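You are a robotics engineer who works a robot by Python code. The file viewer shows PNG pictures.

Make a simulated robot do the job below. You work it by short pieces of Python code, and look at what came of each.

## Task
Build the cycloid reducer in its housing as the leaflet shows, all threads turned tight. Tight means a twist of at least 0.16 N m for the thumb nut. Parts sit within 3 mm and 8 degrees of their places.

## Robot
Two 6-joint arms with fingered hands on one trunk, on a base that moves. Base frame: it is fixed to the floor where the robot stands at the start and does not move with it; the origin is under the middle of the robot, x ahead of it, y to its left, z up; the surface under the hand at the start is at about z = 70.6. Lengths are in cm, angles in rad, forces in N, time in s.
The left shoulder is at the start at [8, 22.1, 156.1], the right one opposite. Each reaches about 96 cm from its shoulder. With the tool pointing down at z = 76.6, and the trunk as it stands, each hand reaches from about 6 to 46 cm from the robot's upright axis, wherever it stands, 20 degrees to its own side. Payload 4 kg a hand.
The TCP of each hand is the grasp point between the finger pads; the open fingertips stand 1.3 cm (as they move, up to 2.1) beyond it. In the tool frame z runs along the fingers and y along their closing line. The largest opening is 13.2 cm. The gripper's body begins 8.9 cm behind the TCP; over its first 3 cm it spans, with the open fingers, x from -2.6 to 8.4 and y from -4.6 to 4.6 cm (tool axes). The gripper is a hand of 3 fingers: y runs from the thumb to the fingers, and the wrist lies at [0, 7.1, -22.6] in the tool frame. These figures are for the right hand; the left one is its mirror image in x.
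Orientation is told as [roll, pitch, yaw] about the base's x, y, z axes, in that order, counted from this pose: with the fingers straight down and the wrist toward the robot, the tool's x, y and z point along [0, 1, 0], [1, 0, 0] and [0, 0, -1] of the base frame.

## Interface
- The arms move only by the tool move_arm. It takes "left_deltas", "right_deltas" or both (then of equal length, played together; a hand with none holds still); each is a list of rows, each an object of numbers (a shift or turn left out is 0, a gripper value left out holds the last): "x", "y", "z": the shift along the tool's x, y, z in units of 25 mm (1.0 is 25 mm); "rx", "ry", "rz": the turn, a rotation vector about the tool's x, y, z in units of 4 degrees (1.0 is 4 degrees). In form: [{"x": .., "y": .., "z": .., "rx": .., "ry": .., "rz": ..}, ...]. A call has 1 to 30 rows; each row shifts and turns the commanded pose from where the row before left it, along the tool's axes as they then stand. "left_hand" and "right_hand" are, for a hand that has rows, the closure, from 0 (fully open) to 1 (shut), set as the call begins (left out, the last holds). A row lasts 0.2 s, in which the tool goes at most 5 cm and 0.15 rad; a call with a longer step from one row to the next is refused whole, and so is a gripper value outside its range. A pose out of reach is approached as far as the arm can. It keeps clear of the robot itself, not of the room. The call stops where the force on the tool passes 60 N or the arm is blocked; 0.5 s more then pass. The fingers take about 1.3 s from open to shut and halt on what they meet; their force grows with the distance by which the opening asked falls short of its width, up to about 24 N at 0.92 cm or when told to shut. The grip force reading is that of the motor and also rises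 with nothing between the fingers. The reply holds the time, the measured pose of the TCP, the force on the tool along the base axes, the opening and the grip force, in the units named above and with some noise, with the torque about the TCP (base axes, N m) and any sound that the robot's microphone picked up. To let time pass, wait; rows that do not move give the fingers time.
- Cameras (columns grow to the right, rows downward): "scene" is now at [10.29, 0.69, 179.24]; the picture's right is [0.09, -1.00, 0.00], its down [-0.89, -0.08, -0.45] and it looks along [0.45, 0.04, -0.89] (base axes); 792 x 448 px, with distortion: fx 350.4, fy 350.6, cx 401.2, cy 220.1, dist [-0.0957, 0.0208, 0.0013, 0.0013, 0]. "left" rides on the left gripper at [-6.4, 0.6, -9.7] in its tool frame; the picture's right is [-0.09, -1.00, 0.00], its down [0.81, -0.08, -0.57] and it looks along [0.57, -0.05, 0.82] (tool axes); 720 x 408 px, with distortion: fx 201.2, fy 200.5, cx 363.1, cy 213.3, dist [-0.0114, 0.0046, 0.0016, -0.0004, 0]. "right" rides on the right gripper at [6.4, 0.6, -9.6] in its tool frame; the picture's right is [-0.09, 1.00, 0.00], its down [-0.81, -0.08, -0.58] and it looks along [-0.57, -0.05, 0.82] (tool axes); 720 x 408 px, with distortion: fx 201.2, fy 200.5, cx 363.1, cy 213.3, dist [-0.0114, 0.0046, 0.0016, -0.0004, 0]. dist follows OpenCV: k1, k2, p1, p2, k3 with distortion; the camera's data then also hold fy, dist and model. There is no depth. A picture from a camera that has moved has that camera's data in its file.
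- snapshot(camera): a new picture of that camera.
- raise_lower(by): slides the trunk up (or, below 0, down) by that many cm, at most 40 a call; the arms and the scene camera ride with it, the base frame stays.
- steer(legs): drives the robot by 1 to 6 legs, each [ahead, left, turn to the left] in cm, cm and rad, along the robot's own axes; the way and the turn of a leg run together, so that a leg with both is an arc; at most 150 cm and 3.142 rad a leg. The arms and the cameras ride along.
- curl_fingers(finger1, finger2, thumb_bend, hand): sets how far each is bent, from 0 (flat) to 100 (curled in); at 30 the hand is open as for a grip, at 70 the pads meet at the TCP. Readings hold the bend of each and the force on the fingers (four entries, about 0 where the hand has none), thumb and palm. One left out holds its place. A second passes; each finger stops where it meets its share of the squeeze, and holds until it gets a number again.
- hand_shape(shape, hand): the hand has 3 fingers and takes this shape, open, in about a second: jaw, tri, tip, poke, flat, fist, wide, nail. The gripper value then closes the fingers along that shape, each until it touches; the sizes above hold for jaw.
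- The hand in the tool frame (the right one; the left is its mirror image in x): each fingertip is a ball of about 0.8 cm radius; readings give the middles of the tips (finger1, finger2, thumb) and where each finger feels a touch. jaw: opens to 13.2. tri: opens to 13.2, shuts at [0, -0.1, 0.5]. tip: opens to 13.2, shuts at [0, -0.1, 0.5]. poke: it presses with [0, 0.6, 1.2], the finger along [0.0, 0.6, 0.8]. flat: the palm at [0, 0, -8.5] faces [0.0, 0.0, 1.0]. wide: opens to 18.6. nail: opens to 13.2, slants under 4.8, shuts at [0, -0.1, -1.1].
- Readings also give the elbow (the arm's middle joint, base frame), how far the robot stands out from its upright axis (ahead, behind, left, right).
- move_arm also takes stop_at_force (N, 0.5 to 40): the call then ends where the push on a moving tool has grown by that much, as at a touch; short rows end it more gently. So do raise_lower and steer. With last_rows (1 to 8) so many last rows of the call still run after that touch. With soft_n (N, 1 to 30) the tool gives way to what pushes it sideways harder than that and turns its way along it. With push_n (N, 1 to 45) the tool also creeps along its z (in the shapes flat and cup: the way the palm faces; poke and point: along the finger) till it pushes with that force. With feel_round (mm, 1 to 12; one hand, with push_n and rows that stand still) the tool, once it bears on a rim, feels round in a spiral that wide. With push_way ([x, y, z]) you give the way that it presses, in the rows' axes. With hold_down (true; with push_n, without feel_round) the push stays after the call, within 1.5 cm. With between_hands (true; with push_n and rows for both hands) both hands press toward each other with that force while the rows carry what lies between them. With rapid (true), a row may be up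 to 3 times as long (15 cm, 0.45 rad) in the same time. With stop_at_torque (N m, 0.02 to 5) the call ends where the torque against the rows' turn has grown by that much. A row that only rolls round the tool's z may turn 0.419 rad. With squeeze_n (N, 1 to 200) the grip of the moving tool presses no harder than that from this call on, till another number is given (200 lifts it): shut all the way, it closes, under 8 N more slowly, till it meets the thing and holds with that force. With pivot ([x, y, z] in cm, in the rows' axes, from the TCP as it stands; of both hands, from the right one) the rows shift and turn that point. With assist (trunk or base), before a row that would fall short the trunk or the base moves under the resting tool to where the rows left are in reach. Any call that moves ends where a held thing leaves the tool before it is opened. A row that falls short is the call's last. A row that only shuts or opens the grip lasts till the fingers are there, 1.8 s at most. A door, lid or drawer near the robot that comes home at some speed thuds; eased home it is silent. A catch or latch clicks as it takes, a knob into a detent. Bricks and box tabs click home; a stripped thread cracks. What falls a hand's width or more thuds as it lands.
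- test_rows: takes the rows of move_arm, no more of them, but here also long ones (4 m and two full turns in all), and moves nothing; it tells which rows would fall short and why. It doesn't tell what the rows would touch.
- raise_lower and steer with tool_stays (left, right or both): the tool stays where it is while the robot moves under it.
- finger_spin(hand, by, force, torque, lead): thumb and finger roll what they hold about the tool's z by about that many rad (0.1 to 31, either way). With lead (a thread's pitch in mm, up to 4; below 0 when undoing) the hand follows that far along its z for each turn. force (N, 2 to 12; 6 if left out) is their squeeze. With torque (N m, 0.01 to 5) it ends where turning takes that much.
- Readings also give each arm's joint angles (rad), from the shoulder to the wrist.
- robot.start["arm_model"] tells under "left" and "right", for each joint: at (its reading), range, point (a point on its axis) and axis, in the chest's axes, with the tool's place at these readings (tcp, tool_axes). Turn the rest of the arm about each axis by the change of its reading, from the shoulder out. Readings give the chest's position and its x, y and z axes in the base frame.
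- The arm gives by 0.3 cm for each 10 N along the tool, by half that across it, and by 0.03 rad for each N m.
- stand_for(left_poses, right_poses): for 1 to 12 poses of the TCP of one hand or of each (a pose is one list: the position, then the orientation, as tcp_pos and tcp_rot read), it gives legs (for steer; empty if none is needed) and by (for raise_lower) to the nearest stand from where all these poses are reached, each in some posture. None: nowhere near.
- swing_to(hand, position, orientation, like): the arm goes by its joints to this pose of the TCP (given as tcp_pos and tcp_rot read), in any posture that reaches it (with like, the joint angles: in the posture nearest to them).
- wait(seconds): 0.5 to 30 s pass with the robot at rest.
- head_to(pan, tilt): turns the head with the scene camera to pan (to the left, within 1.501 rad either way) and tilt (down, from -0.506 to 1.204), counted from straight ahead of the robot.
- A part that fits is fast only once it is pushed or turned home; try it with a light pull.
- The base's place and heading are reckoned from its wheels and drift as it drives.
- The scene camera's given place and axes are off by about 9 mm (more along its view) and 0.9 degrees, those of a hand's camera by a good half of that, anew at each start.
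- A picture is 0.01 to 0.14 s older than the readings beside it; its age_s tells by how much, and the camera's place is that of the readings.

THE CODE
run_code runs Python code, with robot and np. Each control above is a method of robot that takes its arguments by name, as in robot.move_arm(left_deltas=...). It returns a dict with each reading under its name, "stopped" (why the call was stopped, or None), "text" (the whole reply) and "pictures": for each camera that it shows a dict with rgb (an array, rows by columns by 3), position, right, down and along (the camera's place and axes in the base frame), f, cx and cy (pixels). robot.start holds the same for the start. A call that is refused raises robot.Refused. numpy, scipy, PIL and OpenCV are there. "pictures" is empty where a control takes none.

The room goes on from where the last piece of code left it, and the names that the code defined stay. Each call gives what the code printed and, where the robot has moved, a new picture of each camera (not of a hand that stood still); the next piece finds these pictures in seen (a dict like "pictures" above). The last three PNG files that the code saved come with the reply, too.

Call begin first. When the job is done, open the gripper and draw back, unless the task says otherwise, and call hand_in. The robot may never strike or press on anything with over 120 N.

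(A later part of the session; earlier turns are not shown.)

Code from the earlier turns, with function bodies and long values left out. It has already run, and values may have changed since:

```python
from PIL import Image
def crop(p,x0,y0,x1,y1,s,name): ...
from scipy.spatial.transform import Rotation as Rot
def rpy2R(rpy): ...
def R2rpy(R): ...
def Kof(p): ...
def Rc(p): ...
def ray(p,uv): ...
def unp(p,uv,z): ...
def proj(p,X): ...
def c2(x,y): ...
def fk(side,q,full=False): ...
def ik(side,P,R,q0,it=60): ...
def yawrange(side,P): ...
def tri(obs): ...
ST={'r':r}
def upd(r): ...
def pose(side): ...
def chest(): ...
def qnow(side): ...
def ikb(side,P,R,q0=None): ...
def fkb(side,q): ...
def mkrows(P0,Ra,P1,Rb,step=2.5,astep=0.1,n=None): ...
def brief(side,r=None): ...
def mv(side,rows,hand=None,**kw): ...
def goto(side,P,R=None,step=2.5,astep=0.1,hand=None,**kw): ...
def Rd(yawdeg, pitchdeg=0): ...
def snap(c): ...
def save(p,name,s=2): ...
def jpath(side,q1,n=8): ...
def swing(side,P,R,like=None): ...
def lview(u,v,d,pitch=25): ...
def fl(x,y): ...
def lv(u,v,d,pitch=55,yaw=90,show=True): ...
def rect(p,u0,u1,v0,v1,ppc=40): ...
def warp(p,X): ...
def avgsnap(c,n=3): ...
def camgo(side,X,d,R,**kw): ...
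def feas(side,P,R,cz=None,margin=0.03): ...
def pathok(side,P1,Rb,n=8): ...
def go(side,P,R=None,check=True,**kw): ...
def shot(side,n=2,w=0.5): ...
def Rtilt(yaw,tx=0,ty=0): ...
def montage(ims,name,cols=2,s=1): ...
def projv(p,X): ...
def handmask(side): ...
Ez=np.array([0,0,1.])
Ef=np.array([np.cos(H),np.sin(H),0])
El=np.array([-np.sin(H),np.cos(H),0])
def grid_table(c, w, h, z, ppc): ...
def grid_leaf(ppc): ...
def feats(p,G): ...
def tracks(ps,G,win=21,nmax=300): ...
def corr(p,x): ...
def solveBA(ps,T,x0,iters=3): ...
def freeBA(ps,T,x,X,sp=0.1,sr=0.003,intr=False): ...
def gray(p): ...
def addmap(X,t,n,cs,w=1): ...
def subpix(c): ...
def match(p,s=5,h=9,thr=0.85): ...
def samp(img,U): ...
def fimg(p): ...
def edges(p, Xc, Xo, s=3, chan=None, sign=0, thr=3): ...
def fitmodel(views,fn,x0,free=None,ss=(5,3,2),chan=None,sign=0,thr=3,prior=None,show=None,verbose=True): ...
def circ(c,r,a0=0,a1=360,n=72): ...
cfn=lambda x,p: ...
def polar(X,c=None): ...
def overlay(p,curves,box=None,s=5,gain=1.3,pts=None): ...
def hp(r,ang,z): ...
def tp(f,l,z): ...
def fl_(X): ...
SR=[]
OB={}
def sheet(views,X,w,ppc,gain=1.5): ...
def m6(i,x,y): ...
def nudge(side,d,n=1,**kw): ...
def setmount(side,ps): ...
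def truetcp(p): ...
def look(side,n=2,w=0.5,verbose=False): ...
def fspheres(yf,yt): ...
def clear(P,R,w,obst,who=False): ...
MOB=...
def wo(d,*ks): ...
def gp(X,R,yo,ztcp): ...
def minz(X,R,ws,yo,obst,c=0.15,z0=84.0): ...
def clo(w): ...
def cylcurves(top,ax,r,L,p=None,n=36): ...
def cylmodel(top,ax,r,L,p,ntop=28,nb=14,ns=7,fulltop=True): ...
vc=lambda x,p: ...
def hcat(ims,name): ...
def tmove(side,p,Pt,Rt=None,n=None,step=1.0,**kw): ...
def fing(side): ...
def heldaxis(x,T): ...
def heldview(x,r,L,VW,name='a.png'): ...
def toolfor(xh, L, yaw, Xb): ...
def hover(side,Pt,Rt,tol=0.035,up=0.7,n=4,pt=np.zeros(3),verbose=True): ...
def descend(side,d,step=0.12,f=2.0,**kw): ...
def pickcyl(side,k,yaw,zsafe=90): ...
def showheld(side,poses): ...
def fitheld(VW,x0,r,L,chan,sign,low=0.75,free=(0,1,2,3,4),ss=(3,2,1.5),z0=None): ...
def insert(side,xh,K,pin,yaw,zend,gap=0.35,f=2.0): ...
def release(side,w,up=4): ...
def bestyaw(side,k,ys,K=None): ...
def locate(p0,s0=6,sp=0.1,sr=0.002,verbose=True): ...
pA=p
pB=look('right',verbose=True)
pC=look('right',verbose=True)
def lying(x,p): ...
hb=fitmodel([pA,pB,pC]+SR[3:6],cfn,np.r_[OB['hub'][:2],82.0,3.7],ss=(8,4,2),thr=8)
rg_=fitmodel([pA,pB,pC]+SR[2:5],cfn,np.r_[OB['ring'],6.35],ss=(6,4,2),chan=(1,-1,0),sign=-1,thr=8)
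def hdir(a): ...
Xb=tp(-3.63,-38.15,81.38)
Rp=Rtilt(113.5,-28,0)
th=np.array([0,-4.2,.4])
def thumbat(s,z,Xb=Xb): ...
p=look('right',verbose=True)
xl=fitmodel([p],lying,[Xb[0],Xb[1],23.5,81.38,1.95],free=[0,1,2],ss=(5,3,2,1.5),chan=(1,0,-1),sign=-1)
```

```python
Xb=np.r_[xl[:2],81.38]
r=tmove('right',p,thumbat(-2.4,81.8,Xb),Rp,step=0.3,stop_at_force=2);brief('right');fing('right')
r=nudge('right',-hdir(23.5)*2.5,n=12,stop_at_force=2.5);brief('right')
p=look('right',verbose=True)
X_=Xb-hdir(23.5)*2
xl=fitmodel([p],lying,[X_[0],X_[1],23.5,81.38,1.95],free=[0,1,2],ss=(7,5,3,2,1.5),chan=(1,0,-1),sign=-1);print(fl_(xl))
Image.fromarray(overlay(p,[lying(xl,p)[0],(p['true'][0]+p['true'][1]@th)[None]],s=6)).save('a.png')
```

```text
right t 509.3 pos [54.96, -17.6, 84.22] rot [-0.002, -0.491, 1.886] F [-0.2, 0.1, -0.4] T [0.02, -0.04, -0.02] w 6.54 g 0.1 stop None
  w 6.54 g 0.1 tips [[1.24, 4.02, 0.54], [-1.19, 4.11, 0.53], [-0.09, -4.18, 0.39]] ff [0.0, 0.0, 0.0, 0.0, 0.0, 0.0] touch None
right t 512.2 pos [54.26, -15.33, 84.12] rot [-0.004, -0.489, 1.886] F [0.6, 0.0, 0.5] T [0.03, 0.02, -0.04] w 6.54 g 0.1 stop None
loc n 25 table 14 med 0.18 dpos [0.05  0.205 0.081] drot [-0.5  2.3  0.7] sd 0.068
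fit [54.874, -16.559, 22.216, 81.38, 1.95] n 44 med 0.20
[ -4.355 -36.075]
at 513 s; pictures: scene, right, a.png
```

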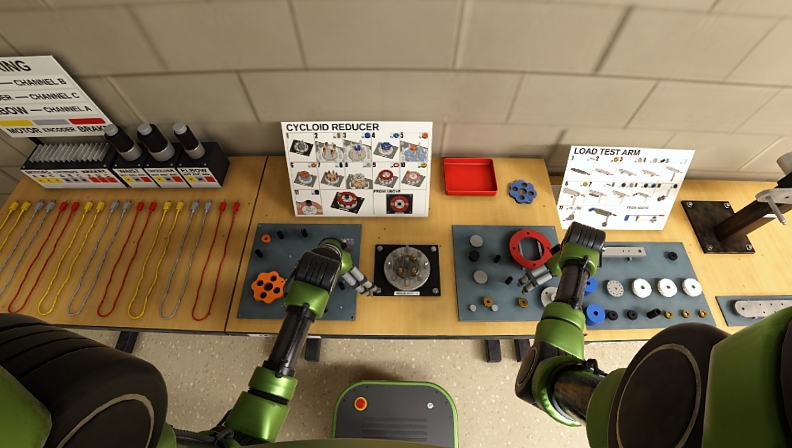

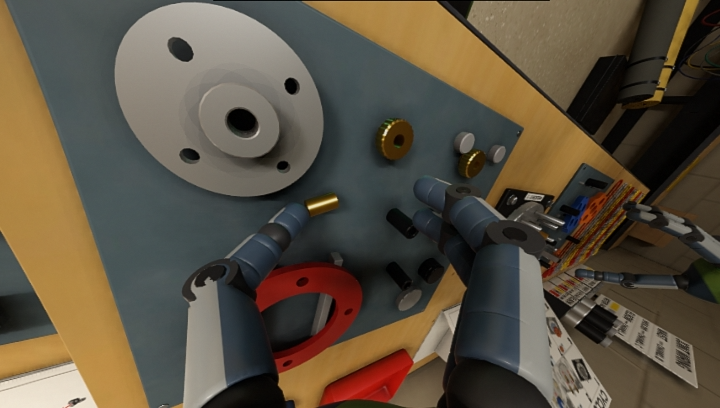

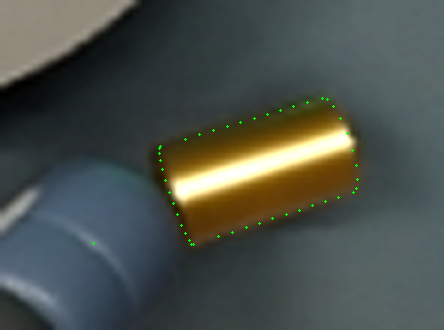

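```python
r=nudge('right',-hdir(23)*1.8,n=9,stop_at_force=2.5);brief('right')
nudge('right',hdir(23)*0.5,n=2);nudge('right',[0,0,4],n=4)
upd(robot.raise_lower(by=5));print(chest()[0],pose('right')[0])
Xb=Xb-hdir(23.5)*4
go('right',np.r_[Xb[:2],89],Rd(80));p=look('right',verbose=True)
xl=fitmodel([p],lying,[Xb[0],Xb[1],22.5,81.38,1.95],free=[0,1,2],ss=(7,5,3,2,1.5),chan=(1,0,-1),sign=-1);print(fl_(xl));Xb=np.r_[xl[:2],81.38]
Image.fromarray(overlay(p,[lying(xl,p)[0]],s=6)).save('a.png')
def Rhor(a,beta):
    f=hdir(a);b=np.radians(beta);x=Ez*np.cos(b)+f*np.sin(b);z=f*np.cos(b)-Ez*np.sin(b);return np.c_[x,np.cross(z,x),z]
print(pathok('right',np.r_[Xb[:2],87],Rd(xl[2])),clear(np.r_[Xb[:2],82.1],Rd(xl[2]),1.9,MOB,True))
q=feas('right',np.r_[Xb[:2],87],Rd(xl[2]))[0]
for a in (90,110,130,150,170):
    print(a,feas('right',tp(-11,-3,82.3),Rhor(a,10)),feas('right',tp(-11,-3,89),Rhor(a,10)))
```

```text
right t 515.0 pos [53.7, -13.55, 83.98] rot [-0.004, -0.489, 1.886] F [1.0, 0.0, 0.3] T [0.03, -0.01, 0.0] w 6.54 g 0.0 stop None
[ 14.65  26.38 157.07] [ 53.73 -14.1   92.94]
loc n 10 table 1 med 0.21 dpos [0.009 0.05  0.061] drot [-0.3 -1.5  0.1] sd 0.075
fit [54.284, -15.002, 15.617, 81.38, 1.95] n 44 med 0.23
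[ -5.095 -34.583]
(True, array([ 0.303,  0.234,  0.   ,  1.093, -0.382, -1.917, -0.596])) (1.01, 'ring')
90 [] []
110 [array([-0.182, -0.026,  0.   ,  0.396,  2.194, -1.208, -1.157])] [array([-0.182, -0.342,  0.   ,  1.095,  2.028, -1.008, -0.789])]
130 [] [array([ 0.19 , -0.207,  0.   ,  1.002,  1.459, -1.493, -0.66 ])]
150 [] [array([ 0.252,  0.005,  0.   ,  0.789,  1.164, -1.776, -0.735])]
170 [] []
at 521 s; pictures: scene, right, left, a.png
```

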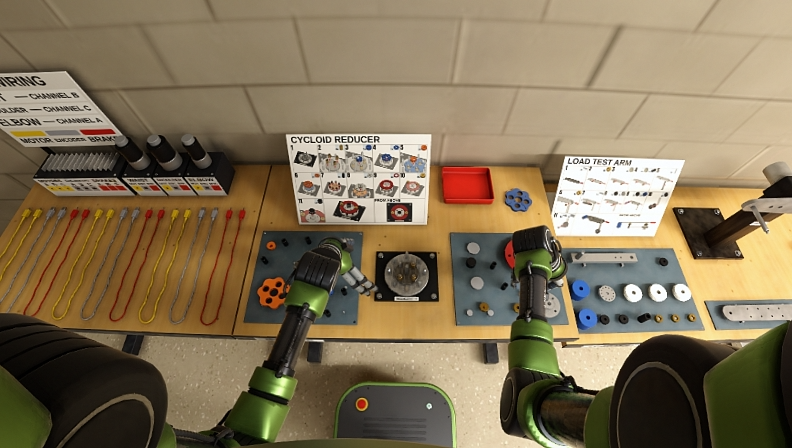

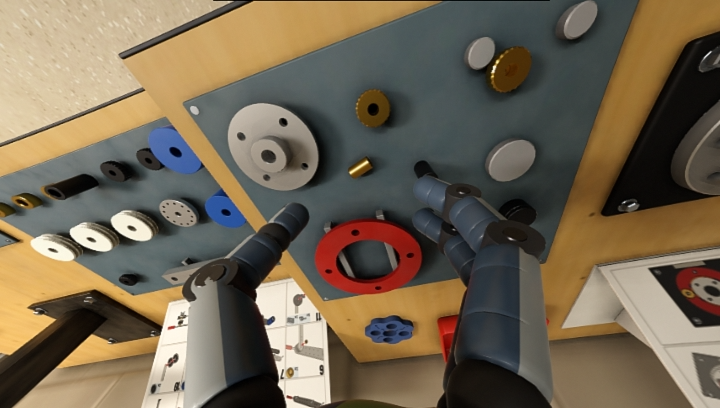

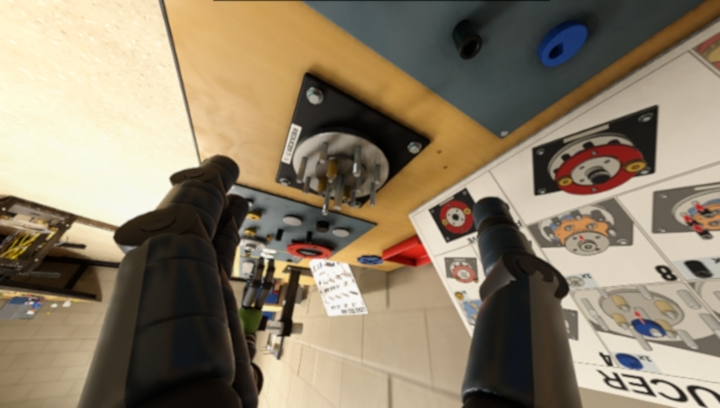

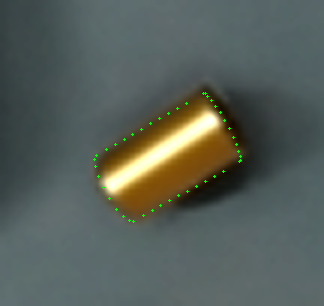

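```python
def simpath(side,W,q,cz=None):
    c,A=chest()
    if cz is not None: c=np.r_[c[:2],cz]
    for (P0,Ra),(P1,Rb) in zip(W[:-1],W[1:]):
        rv=Rot.from_matrix(Ra.T@Rb).as_rotvec();worst=0;m6=0;m4=9
        for t in np.linspace(0,1,12)[1:]:
            q,e=ik(side,A.T@(P0+(P1-P0)*t-c),A.T@Ra@Rot.from_rotvec(rv*t).as_matrix(),q);worst=max(worst,e);m6=min(m6,q[5]);m4=min(m4,q[3])
        print(' ->',fl_(P1),P1[2],'err %.4f q6min %.2f q4min %.2f'%(worst,m6,m4),q)
    return q
for a in (120,130):
    W=[(np.r_[Xb[:2],82],Rd(xl[2])),(np.r_[Xb[:2],86.5],Rd(xl[2])),(tp(-11,-28,87.5),Rhor(a+15,75)),(tp(-12,-8,88),Rhor(a,55)),(tp(-11.5,-3,88),Rhor(a,10))]
    q1=simpath('right',W,q)
    simpath('right',[(tp(-11.5,-3,83.5),Rhor(a,10)),(tp(-11.5,-3,82.1),Rhor(a,10))],q1,152.5)
```

```text
-> [ -5.095 -34.583] 86.5 err 0.0000 q6min -1.90 q4min 0.83 [ 0.303  0.24   0.     1.069 -0.379 -1.901 -0.589]
 -> [-11. -28.] 87.5 err 0.0471 q6min -2.01 q4min 1.09 [ 0.523 -0.03   0.     1.411  0.405 -2.004  0.219]
 -> [-12.  -8.] 88.0 err 0.0000 q6min -1.97 q4min 1.45 [ 0.058 -0.37   0.     1.624  0.92  -1.361  0.505]
 -> [-11.5  -3. ] 88.0 err 0.0000 q6min -1.32 q4min 1.00 [ 0.064 -0.269  0.     1.     1.688 -1.286 -0.724]
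 -> [-11.5  -3. ] 82.1 err 0.0000 q6min -1.29 q4min 0.90 [ 0.064 -0.225  0.     0.898  1.705 -1.293 -0.783]
 -> [ -5.095 -34.583] 86.5 err 0.0000 q6min -1.90 q4min 0.83 [ 0.303  0.24   0.     1.069 -0.379 -1.901 -0.589]
 -> [-11. -28.] 87.5 err 0.0695 q6min -2.01 q4min 1.09 [ 0.495  0.004  0.     1.374  0.31  -2.007  0.068]
 -> [-12.  -8.] 88.0 err 0.0305 q6min -2.01 q4min 1.41 [ 0.1   -0.312  0.     1.582  0.869 -1.533  0.388]
 -> [-11.5  -3. ] 88.0 err 0.0000 q6min -1.51 q4min 0.94 [ 0.195 -0.188  0.     0.939  1.458 -1.492 -0.704]
 -> [-11.5  -3. ] 82.1 err 0.0000 q6min -1.49 q4min 0.83 [ 0.195 -0.141  0.     0.829  1.464 -1.485 -0.767]
at 521 s; pictures: none, as the robot has not moved
```

```python
a=122
W=[(np.r_[Xb[:2],82],Rd(xl[2])),(np.r_[Xb[:2],86.3],Rd(xl[2])),(tp(-11,-32,86.5),Rhor(150,80)),(tp(-12,-20,86.5),Rhor(110,62)),(tp(-11.5,-6,86.5),Rhor(a,45)),(tp(-11.5,-3,88),Rhor(a,10))]
q1=simpath('right',W,q)
W2=[(np.r_[Xb[:2],82],Rd(xl[2])),(np.r_[Xb[:2],86.3],Rd(xl[2])),(np.r_[Xb[:2],86.3],Rhor(150,88)),(tp(-11,-32,86.5),Rhor(105,85)),(tp(-12,-20,86.5),Rhor(100,62)),(tp(-11.5,-6,86.5),Rhor(a,45)),(tp(-11.5,-3,88),Rhor(a,10))]
q1=simpath('right',W2,q)
R=Rd(xl[2])
go('right',np.r_[Xb[:2],86.5],R,hand=clo(2.1));go('right',np.r_[Xb[:2],84.3],R,step=1)
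p=look('right',verbose=True)
xl=fitmodel([p],lying,xl,free=[0,1,2],ss=(5,3,2,1.5),chan=(1,0,-1),sign=-1);print(fl_(xl))
Image.fromarray(overlay(p,[lying(xl,p)[0]],s=6)).save('a.png')
```

```text
-> [ -5.095 -34.583] 86.3 err 0.0000 q6min -1.89 q4min 0.83 [ 0.303  0.243  0.     1.059 -0.378 -1.894 -0.586]
 -> [-11. -32.] 86.5 err 0.0534 q6min -2.01 q4min 1.07 [ 0.521  0.08   0.     1.268  0.151 -2.007 -0.04 ]
 -> [-12. -20.] 86.5 err 0.0338 q6min -2.01 q4min 1.30 [ 0.471 -0.303  0.     1.574  0.776 -1.586  0.453]
 -> [-11.5  -6. ] 86.5 err 0.0000 q6min -1.56 q4min 1.48 [ 0.055 -0.357  0.     1.483  1.07  -1.267  0.231]
 -> [-11.5  -3. ] 88.0 err 0.0000 q6min -1.33 q4min 0.99 [ 0.099 -0.254  0.     0.99   1.634 -1.332 -0.715]
 -> [ -5.095 -34.583] 86.3 err 0.0000 q6min -1.89 q4min 0.83 [ 0.303  0.243  0.     1.059 -0.378 -1.894 -0.586]
 -> [ -5.095 -34.583] 86.3 err 0.0000 q6min -1.98 q4min 1.00 [ 0.437  0.283  0.     1.001  0.089 -1.979  0.08 ]
 -> [-11. -32.] 86.5 err 0.0000 q6min -1.98 q4min 1.04 [ 0.589 -0.017  0.     1.387  0.515 -1.853  0.71 ]
 -> [-12. -20.] 86.5 err 0.0000 q6min -1.83 q4min 1.42 [ 0.446 -0.356  0.     1.613  0.83  -1.439  0.575]
 -> [-11.5  -6. ] 86.5 err 0.0000 q6min -1.43 q4min 1.48 [ 0.055 -0.357  0.     1.483  1.07  -1.267  0.231]
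 -> [-11.5  -3. ] 88.0 err 0.0000 q6min -1.33 q4min 0.99 [ 0.099 -0.254  0.     0.99   1.634 -1.332 -0.715]
loc FAILED
fit [54.253, -15.094, 18.818, 81.38, 1.95] n 44 med 0.15
[ -5.116 -34.678]
at 526 s; pictures: scene, right, a.png
```

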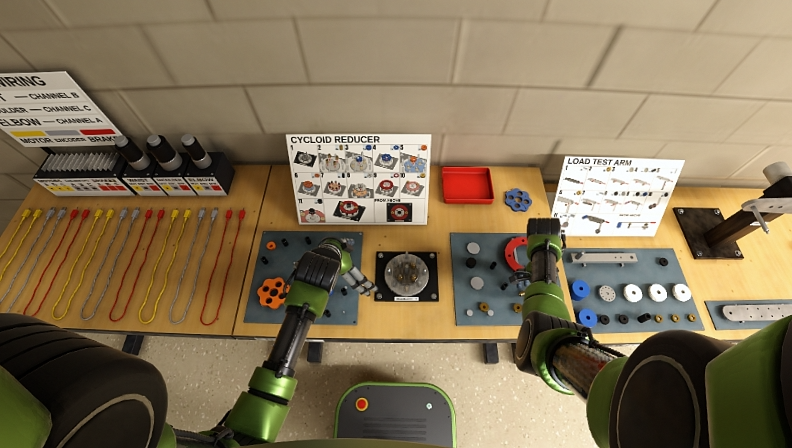

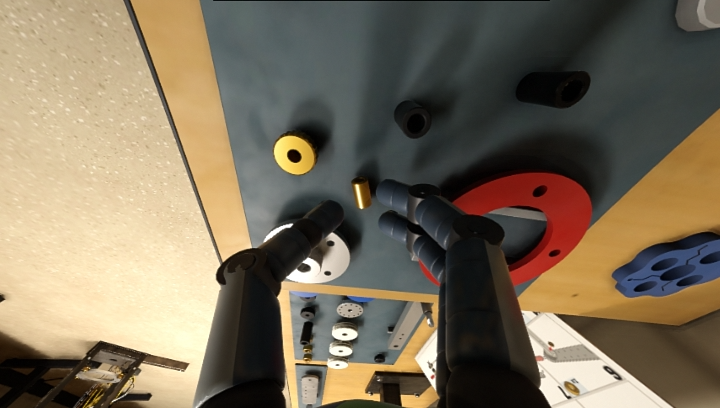

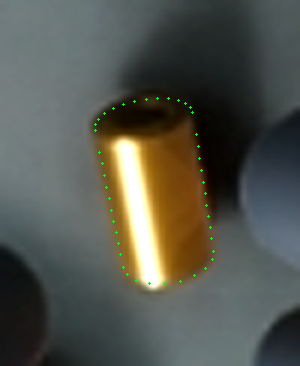

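```python
R=Rd(xl[2])
r=tmove('right',p,np.r_[xl[:2],82.5],R,step=0.5,stop_at_force=2);brief('right')
r=descend('right',0.9,step=0.06,f=1.5);fing('right')
p=look('right')
xl=fitmodel([p],lying,xl,free=[0,1,2],ss=(3,2,1.5),chan=(1,0,-1),sign=-1);print(fl_(xl),p['true'][0],p['true'][1].T@(np.r_[xl[:2],81.38]-p['true'][0]))
Image.fromarray(overlay(p,[lying(xl,p)[0]],box=(310,160,420,250),s=8)).save('a.png')
```

```text
right t 526.8 pos [54.27, -14.92, 82.47] rot [-0.001, 0.0, 0.235] F [0.1, -0.6, -0.8] T [-0.02, -0.01, -0.01] w 2.23 g 0.0 stop None
right t 529.5 pos [54.36, -14.97, 82.06] rot [-0.001, 0.0, 0.237] F [0.3, 0.1, -0.6] T [0.01, -0.02, 0.02] w 2.23 g 0.1 stop stopped in row 11 (right hand): the force on the tool changed by as much as was asked; the commanded pose now lies on the row's line, as far along as the tool got
  w 2.23 g 0.1 tips [[1.15, 1.8, 0.44], [-1.22, 1.8, 0.53], [-0.02, -1.99, 0.43]] ff [0.1, 0.0, 0.0, 0.0, 0.1, 0.0] touch None
fit [54.33, -15.157, 18.469, 81.38, 1.95] n 44 med 0.21
[ -5.034 -34.733] [ 54.304 -15.095  82.205] [-0.063  0.011  0.826]
at 530 s; pictures: scene, right, a.png
```

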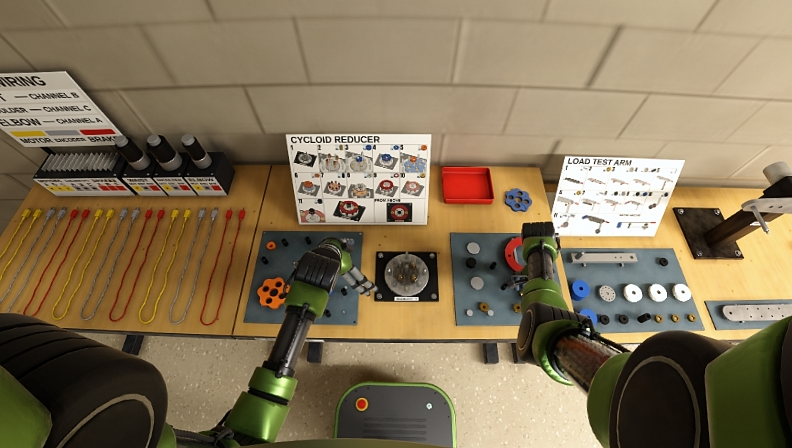

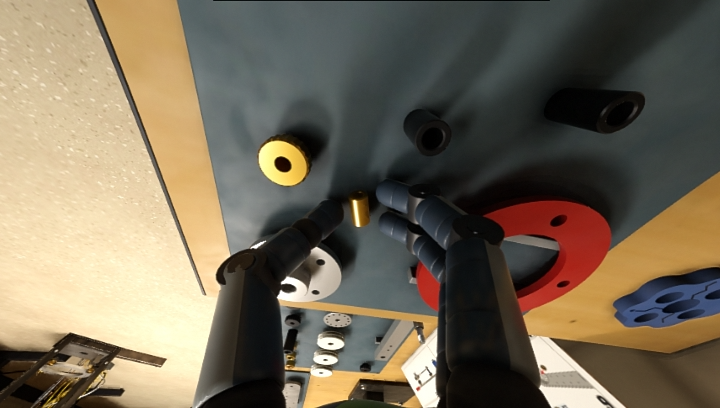

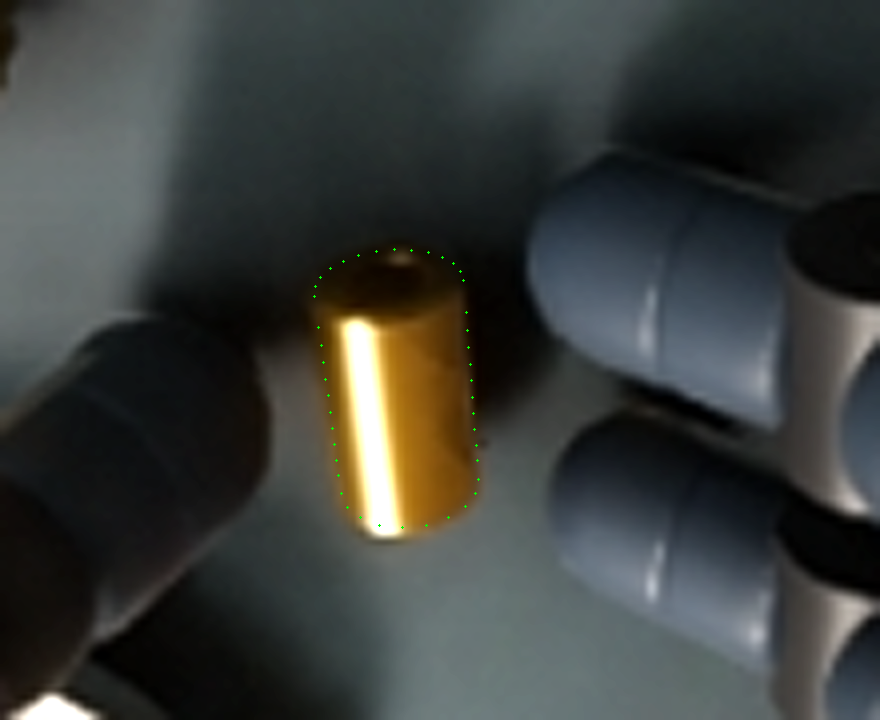

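```python
nudge('right',[0,0,-0.08])
mv('right',[{}],hand=1.0,squeeze_n=4);upd(robot.wait(seconds=1.5));brief('right');fing('right')
nudge('right',[0,0,0.6],n=3);upd(robot.wait(seconds=1));fing('right')
for i in range(2):
    nudge('right',hdir(18)*0.8,n=1);nudge('right',-hdir(18)*0.8,n=1)
upd(robot.wait(seconds=4));fing('right')
p=look('right');crop(p,310,160,420,250,8,'a.png')
```

```text
right t 532.9 pos [54.4, -14.91, 82.01] rot [-0.001, 0.0, 0.237] F [0.5, -0.1, 2.2] T [0.01, -0.01, -0.01] w 0.87 g 3.8 stop None
  w 0.87 g 3.8 tips [[1.24, 1.14, 0.54], [-1.11, 1.16, 0.53], [0.06, -1.38, 0.33]] ff [3.5, 1.5, 0.1, 0.0, 3.4, 0.1] touch [[1.11, 0.73, 1.15], [-1.09, 0.61, 0.75], [-0.01, -0.6, 0.59]]
  w 0.83 g 4.1 tips [[1.24, 1.0, 0.49], [-1.11, 1.16, 0.53], [0.06, -1.38, 0.33]] ff [1.8, 1.2, 0.1, 0.0, 3.0, 0.0] touch [[1.03, 0.37, 0.79], [-1.18, 0.47, 0.72], [-0.04, -0.66, 0.69]]
  w 0.71 g 3.7 tips [[1.18, 0.93, 0.56], [-1.23, 1.02, 0.46], [-0.02, -1.37, 0.35]] ff [1.8, 1.6, 0.0, 0.0, 3.3, 0.1] touch [[0.98, 0.41, 0.65], [-1.14, 0.3, 0.78], [-0.02, -0.55, 0.66]]
at 542 s; pictures: scene, right, a.png
```

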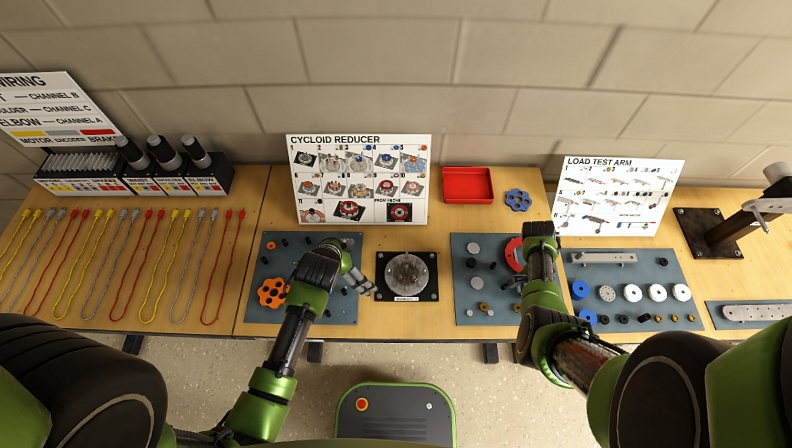

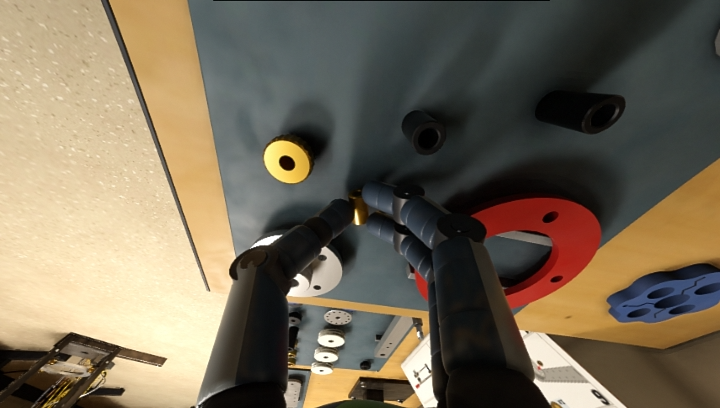

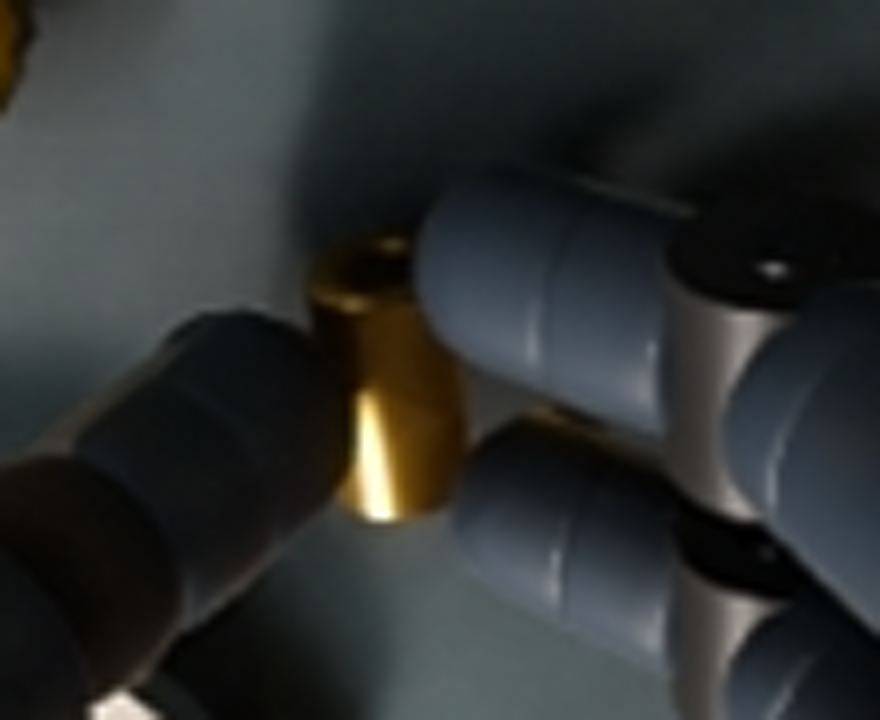

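```python
ims=[p['rgb'][160:250,310:420]]
for i in range(3):
    upd(robot.wait(seconds=4));fing('right');ims.append(snap('right')['rgb'][160:250,310:420])
montage(ims,'a.png',4,3.5)
```

```text
w 0.02 g 3.5 tips [[1.17, 0.6, 0.35], [-1.18, 0.69, 0.53], [0.07, -0.7, 0.27]] ff [1.3, 1.2, 0.1, 0.1, 2.1, 0.1] touch [[0.69, 0.31, 0.91], [-1.03, 0.28, 1.1], [-0.28, -0.38, 0.99]]
  w 0.02 g 3.9 tips [[1.27, 0.46, 0.4], [-1.22, 0.64, 0.47], [0.07, -0.7, 0.27]] ff [1.7, 2.0, 0.1, 0.1, 2.3, 0.1] touch [[0.76, 0.19, 0.93], [-0.79, 0.38, 1.33], [-0.17, -0.48, 1.01]]
  w 0.02 g 4.2 tips [[1.27, 0.46, 0.4], [-1.22, 0.64, 0.47], [0.07, -0.7, 0.27]] ff [1.7, 1.9, 0.0, 0.0, 2.3, 0.0] touch [[0.71, 0.22, 0.88], [-0.77, 0.36, 1.28], [-0.23, -0.4, 1.0]]
at 554 s; pictures: scene, right, a.png
```

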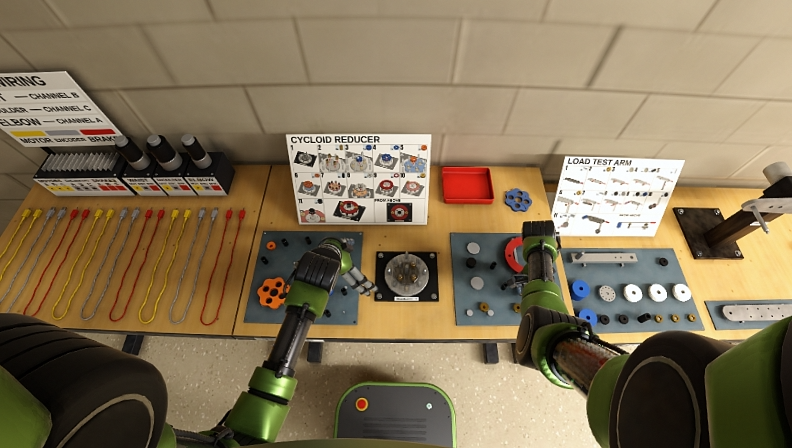

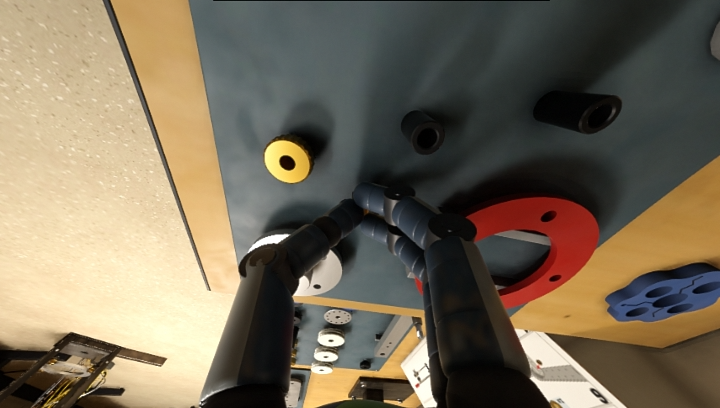

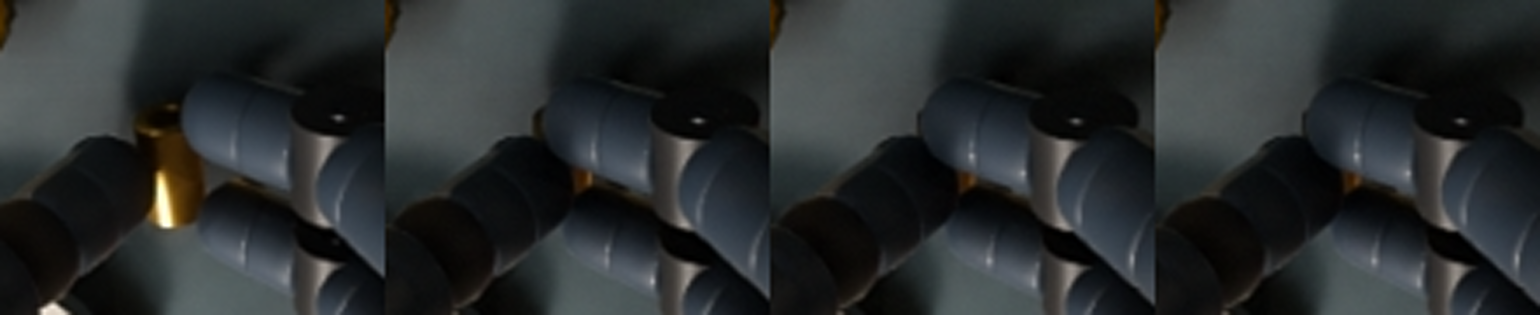

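```python
mv('right',[{}],hand=clo(2.2),squeeze_n=200);upd(robot.wait(seconds=0.5))
nudge('right',[0,0,3],n=4)
upd(robot.hand_shape(shape='nail',hand='right'));mv('right',[{}],hand=clo(2.2));upd(robot.wait(seconds=1));fing('right')
nudge('right',[0,0,-2.3],n=5,stop_at_force=2);brief('right')
p=look('right')
xl=fitmodel([p],lying,xl,free=[0,1,2],ss=(6,4,3,2,1.5),chan=(1,0,-1),sign=-1);print(fl_(xl),p['true'][0],p['true'][1].T@(np.r_[xl[:2],81.38]-p['true'][0]))
Image.fromarray(overlay(p,[lying(xl,p)[0]],box=(260,140,470,290),s=5)).save('a.png')
```

```text
w 2.23 g 0.0 tips [[1.23, 1.96, -1.06], [-1.24, 1.93, -1.09], [0.03, -2.08, -1.21]] ff [0.1, 0.0, 0.0, 0.0, 0.0, 0.0] touch None
right t 563.0 pos [54.4, -14.81, 83.37] rot [-0.003, 0.0, 0.237] F [-1.4, -0.5, 0.5] T [0.0, 0.03, -0.01] w 2.23 g 0.1 stop None
fit [54.437, -15.16, 8.413, 81.38, 1.95] n 42 med 0.28
[ -4.927 -34.726] [ 54.263 -14.949  83.4  ] [-0.241  0.123  2.021]
at 564 s; pictures: scene, right, a.png
```

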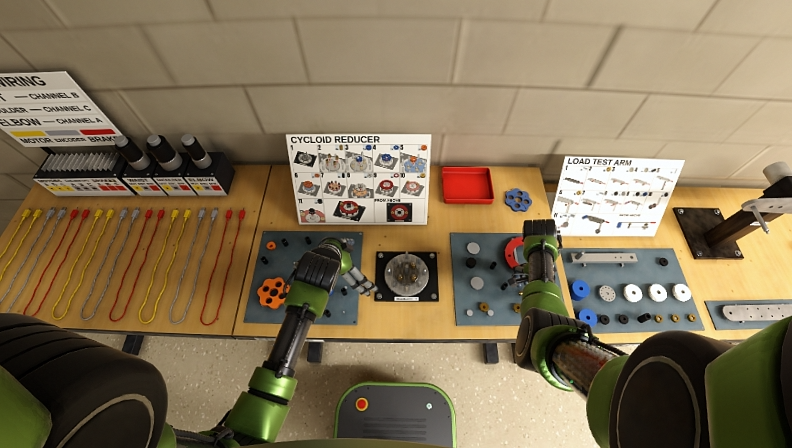

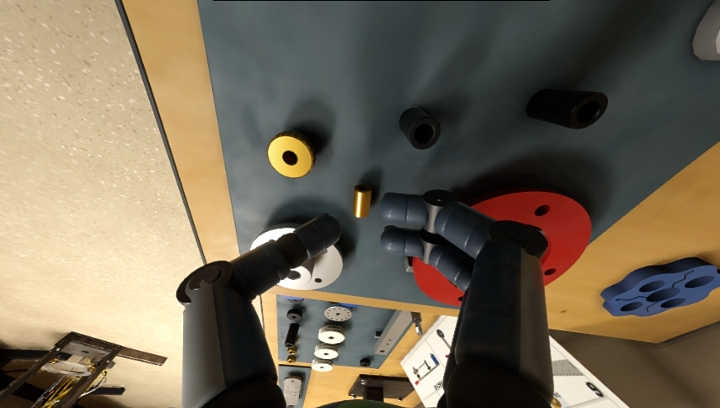

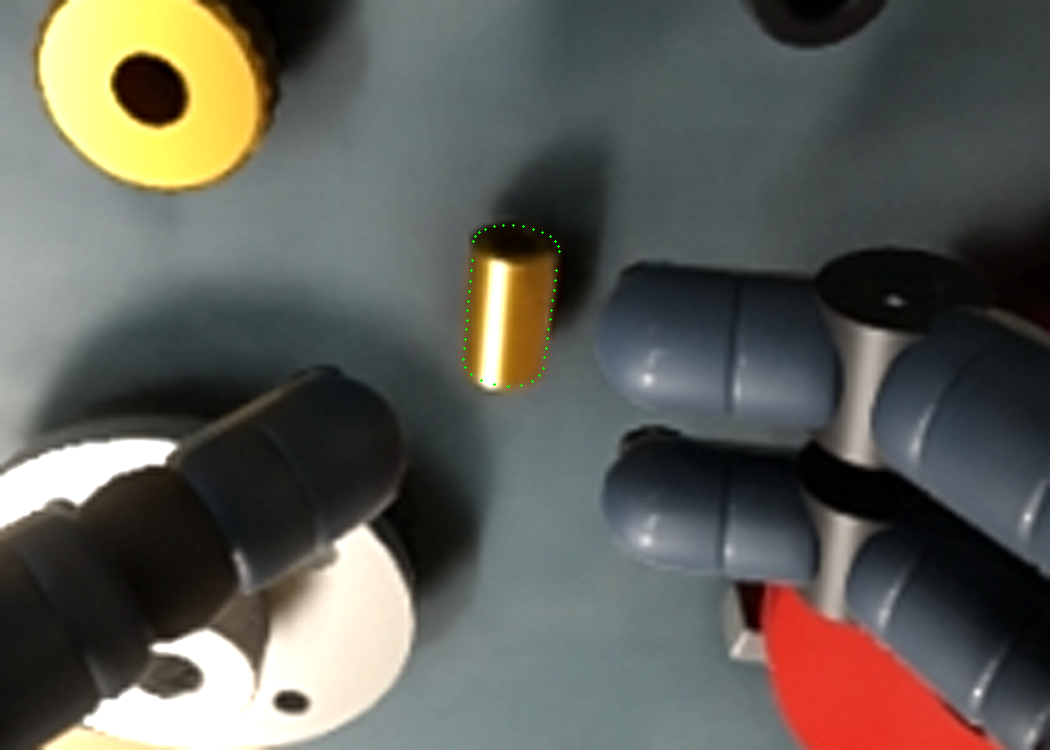

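```python
def ontool(p,uv,xp):
    P,R=p['true'];o=R.T@(p['position']-P);d=R.T@ray(p,uv)[0];return o+d*(xp-o[0])/d[0]
dip=ontool(p,(439,198),2.1);pip=ontool(p,(518,238),2.3);tj=ontool(p,(285,252),0);tj2=ontool(p,(205,283),1.2);print(dip,pip,tj,tj2)
def clear_nail(P,R,obst):
    S=[]
    for x in (1.2,-1.2):
        for t in np.linspace(0,1,5): S.append(np.r_[x,np.array([1.95,-1.08])*(1-t)+dip[1:]*t,0.8+.1*t]);S.append(np.r_[x,dip[1:]*(1-t)+pip[1:]*t,1.0])
    for t in np.linspace(0,1,5): S.append(np.r_[0,np.array([-2.08,-1.2])*(1-t)+tj[1:]*t,0.85+.1*t]);S.append(np.r_[0,tj[1:]*(1-t)+tj2[1:]*t,1.05])
    S=np.array(S);Cw=S[:,:3]@R.T+P;o=[]
    for k,(x,y,r,zt) in obst.items():
        dr=np.maximum(np.hypot(Cw[:,0]-x,Cw[:,1]-y)-r,0);dz=np.maximum(Cw[:,2]-zt,0);o.append((round(float((np.hypot(dr,dz)-S[:,3]).min()),2),k))
    return sorted(o)[:3]
for y in (8.4,12,16,20): print(y,clear_nail(np.r_[xl[:2],80.5],Rd(y),MOB))
print(pathok('right',np.r_[xl[:2],80.4],Rd(10)))
```

```text
[ 2.1    3.953 -2.099] [ 2.3    5.516 -5.223] [-0.    -3.769 -2.802] [ 1.2   -5.655 -5.387]
8.4 [(0.2, 'ring'), (0.78, 'rail0'), (1.2, 'nut2')]
12 [(0.22, 'ring'), (0.65, 'rail0'), (1.01, 'hub')]
16 [(0.28, 'ring'), (0.5, 'rail0'), (0.8, 'hub')]
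20 [(0.36, 'ring'), (0.39, 'rail0'), (0.6, 'hub')]
(True, array([ 0.316,  0.391,  0.   ,  0.643, -0.31 , -1.667, -0.418]))
at 564 s; pictures: none, as the robot has not moved
```

```python
R=Rd(10)
r=tmove('right',p,np.r_[xl[:2],81.2]-R[:,1]*0.2,R,step=0.3,stop_at_force=2);brief('right');fing('right')
r=descend('right',1.0,step=0.08,f=2);fing('right')
p=look('right')
xl=fitmodel([p],lying,xl,free=[0,1,2],ss=(3,2,1.5),chan=(1,0,-1),sign=-1);print(fl_(xl),p['true'][0],p['true'][1].T@(np.r_[xl[:2],81.38]-p['true'][0]))
Image.fromarray(overlay(p,[lying(xl,p)[0]],box=(260,160,470,310),s=4)).save('a.png')
```

```text
right t 565.7 pos [54.37, -15.17, 81.03] rot [0.001, 0.0, 0.073] F [-1.2, -0.3, -0.3] T [-0.03, -0.01, -0.01] w 2.23 g 0.0 stop None
  w 2.23 g 0.0 tips [[1.23, 1.96, -1.06], [-1.24, 1.93, -1.09], [0.03, -2.08, -1.21]] ff [0.0, 0.1, 0.0, 0.0, 0.0, 0.0] touch None
right t 568.3 pos [54.44, -15.17, 80.5] rot [0.001, 0.0, 0.075] F [0.5, 0.1, 0.6] T [-0.01, 0.02, 0.02] w 2.22 g 0.0 stop stopped in row 11 (right hand): the force on the tool changed by as much as was asked; the commanded pose now lies on the row's line, as far along as the tool got
  w 2.22 g 0.0 tips [[1.23, 1.96, -1.06], [-1.24, 1.93, -1.09], [0.03, -2.08, -1.21]] ff [0.0, 0.0, 0.1, 0.0, 1.0, 0.0] touch [None, None, [0.02, -1.87, -0.08]]
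fit [54.478, -15.105, 10.266, 81.38, 1.95] n 44 med 0.29
[ -4.892 -34.667] [ 54.179 -15.32   80.424] [ 0.191  0.31  -0.958]
at 569 s; pictures: scene, right, a.png
```

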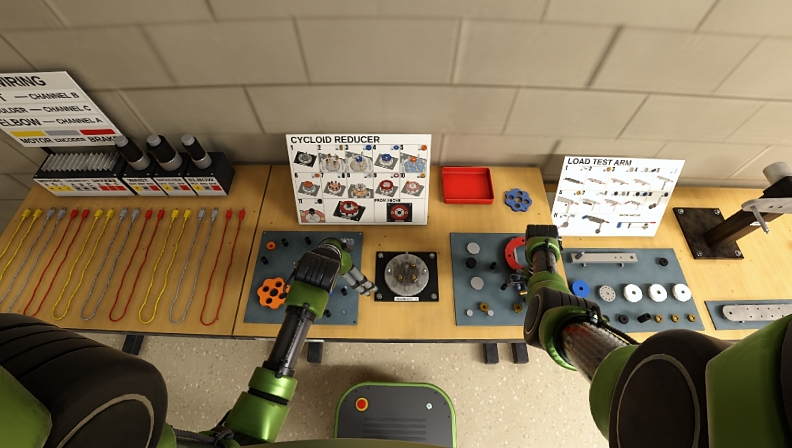

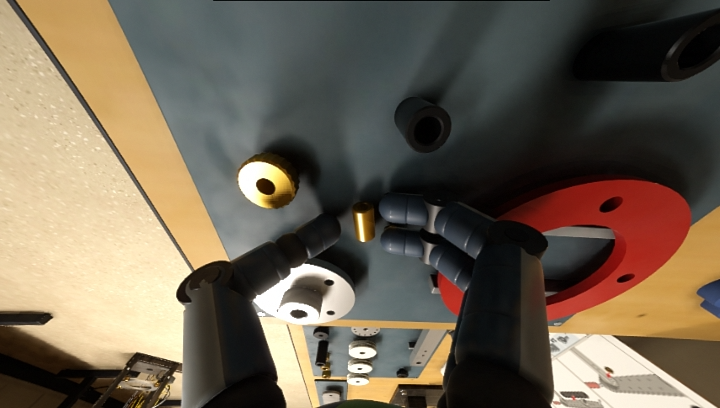

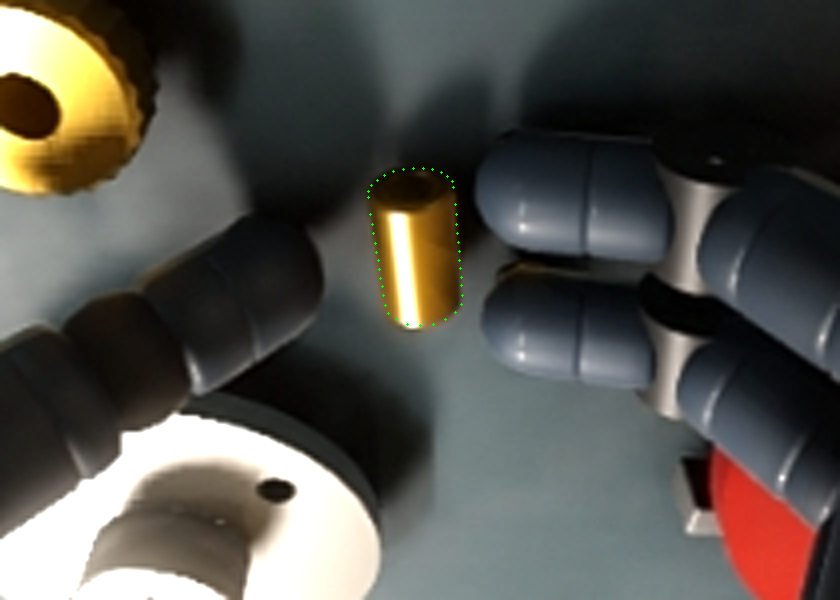

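```python
r=mv('right',[{}]*4,push_n=3);brief('right');fing('right')
r=mv('right',[{}]*8,hand=1.0,squeeze_n=5,push_n=3);brief('right');fing('right')
ims=[snap('right')['rgb'][170:280,300:430]]
nudge('right',[0,0,0.8],n=1);upd(robot.wait(seconds=0.5));brief('right');fing('right');ims.append(snap('right')['rgb'][170:280,300:430])
for i in range(2):
    upd(robot.wait(seconds=4));fing('right');ims.append(snap('right')['rgb'][170:280,300:430])
montage(ims,'a.png',4,3)
```

```text
right t 569.8 pos [54.25, -15.16, 80.49] rot [0.001, 0.002, 0.075] F [0.6, 0.6, 3.0] T [-0.01, 0.07, 0.02] w 2.23 g 0.2 stop None
  w 2.23 g 0.2 tips [[1.23, 1.96, -1.06], [-1.24, 1.93, -1.09], [0.03, -2.08, -1.21]] ff [0.0, 0.1, 0.1, 0.1, 2.7, 0.1] touch [None, None, [0.02, -1.81, -0.26]]
right t 573.2 pos [54.25, -15.18, 80.43] rot [0.001, 0.0, 0.075] F [0.8, -0.2, 2.2] T [0.04, 0.0, 0.01] w 0.93 g 4.4 stop None
  w 0.93 g 4.4 tips [[1.21, 1.09, -1.06], [-1.23, 1.22, -1.14], [0.01, -1.25, -1.25]] ff [2.1, 2.0, 0.0, 0.0, 4.8, 0.0] touch [[1.08, 0.55, -1.01], [-0.99, 0.65, -0.94], [-0.06, -0.62, -0.99]]
right t 574.4 pos [54.19, -15.17, 81.02] rot [0.001, 0.0, 0.075] F [-0.5, -0.2, 0.0] T [-0.02, -0.01, -0.01] w 0.92 g 5.0 stop None
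  w 0.92 g 5.0 tips [[1.21, 1.09, -1.06], [-1.23, 1.22, -1.14], [0.01, -1.25, -1.25]] ff [1.2, 1.5, 0.1, 0.1, 2.6, 0.0] touch [[1.11, 0.49, -0.92], [-0.83, 0.6, -0.93], [0.02, -0.59, -0.99]]
  w 0.83 g 3.9 tips [[1.21, 1.09, -1.06], [-1.27, 1.17, -1.23], [-0.02, -1.27, -1.2]] ff [0.8, 1.2, 0.0, 0.0, 2.2, 0.0] touch [[1.19, 0.34, -0.8], [-0.87, 0.45, -0.92], [-0.08, -0.59, -0.87]]
  w 0.8 g 3.2 tips [[1.21, 1.09, -1.06], [-1.31, 1.21, -1.07], [-0.02, -1.27, -1.2]] ff [0.9, 0.9, 0.0, 0.0, 1.8, 0.0] touch [[1.07, 0.4, -0.91], [-0.91, 0.63, -0.88], [-0.01, -0.54, -0.9]]
at 582 s; pictures: scene, right, a.png
```

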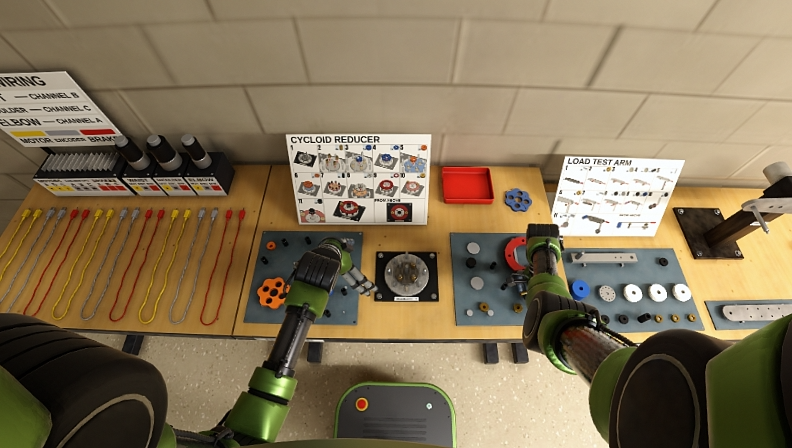

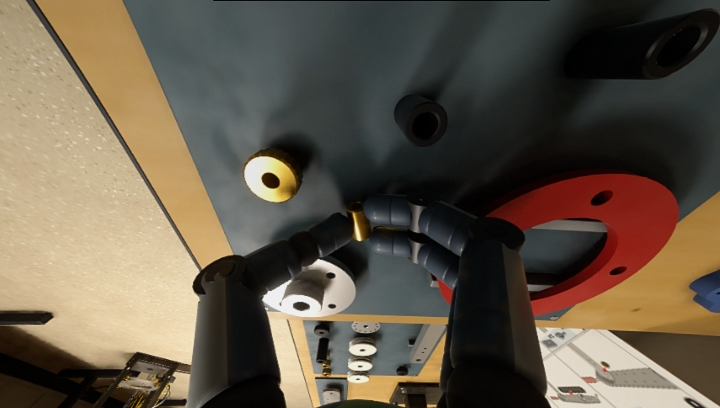

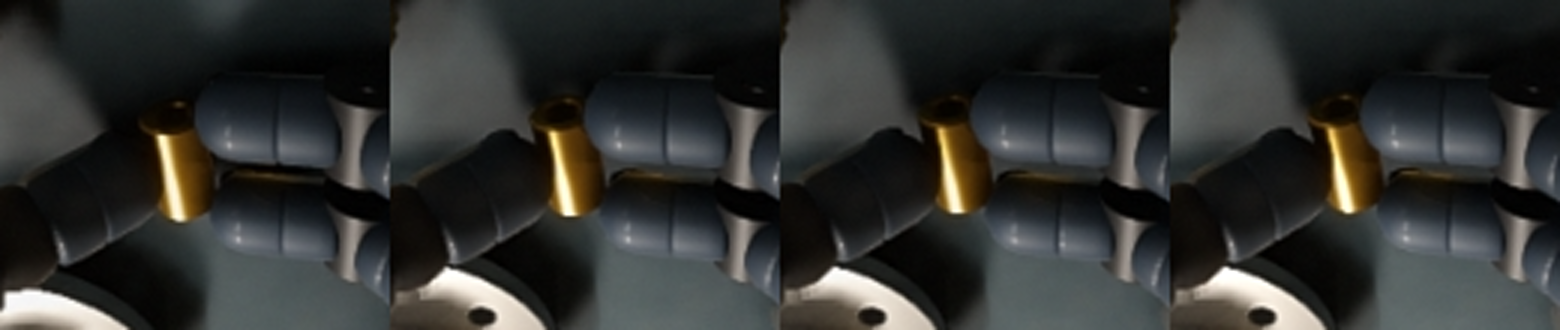

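```python
ims=[]
for i in range(3):
    nudge('right',-hdir(10)*0.8,n=1);nudge('right',hdir(10)*0.8,n=1)
    upd(robot.wait(seconds=3));fing('right');ims.append(snap('right')['rgb'][170:280,300:430])
montage(ims,'a.png',3,3)
```

```text
w 0.8 g 3.3 tips [[1.21, 1.09, -1.06], [-1.31, 1.21, -1.07], [-0.02, -1.27, -1.2]] ff [0.9, 1.0, 0.0, 0.1, 1.9, 0.1] touch [[1.13, 0.47, -0.95], [-0.82, 0.58, -0.92], [0.01, -0.63, -0.91]]
  w 0.76 g 3.8 tips [[1.19, 1.08, -0.97], [-1.2, 1.21, -1.15], [-0.02, -1.27, -1.2]] ff [0.7, 1.0, 0.0, 0.1, 1.7, 0.0] touch [[1.07, 0.32, -0.78], [-0.94, 0.5, -0.92], [-0.04, -0.58, -0.94]]
  w 0.15 g 0.9 tips [[1.23, 0.9, -1.05], [-1.29, 1.02, -1.07], [-0.02, -0.9, -1.2]] ff [2.3, 1.1, 0.0, 0.1, 3.5, 0.1] touch [[0.79, 0.37, -0.21], [-0.88, 0.47, -0.36], [0.1, -0.62, -0.5]]
at 596 s; pictures: scene, right, a.png
```

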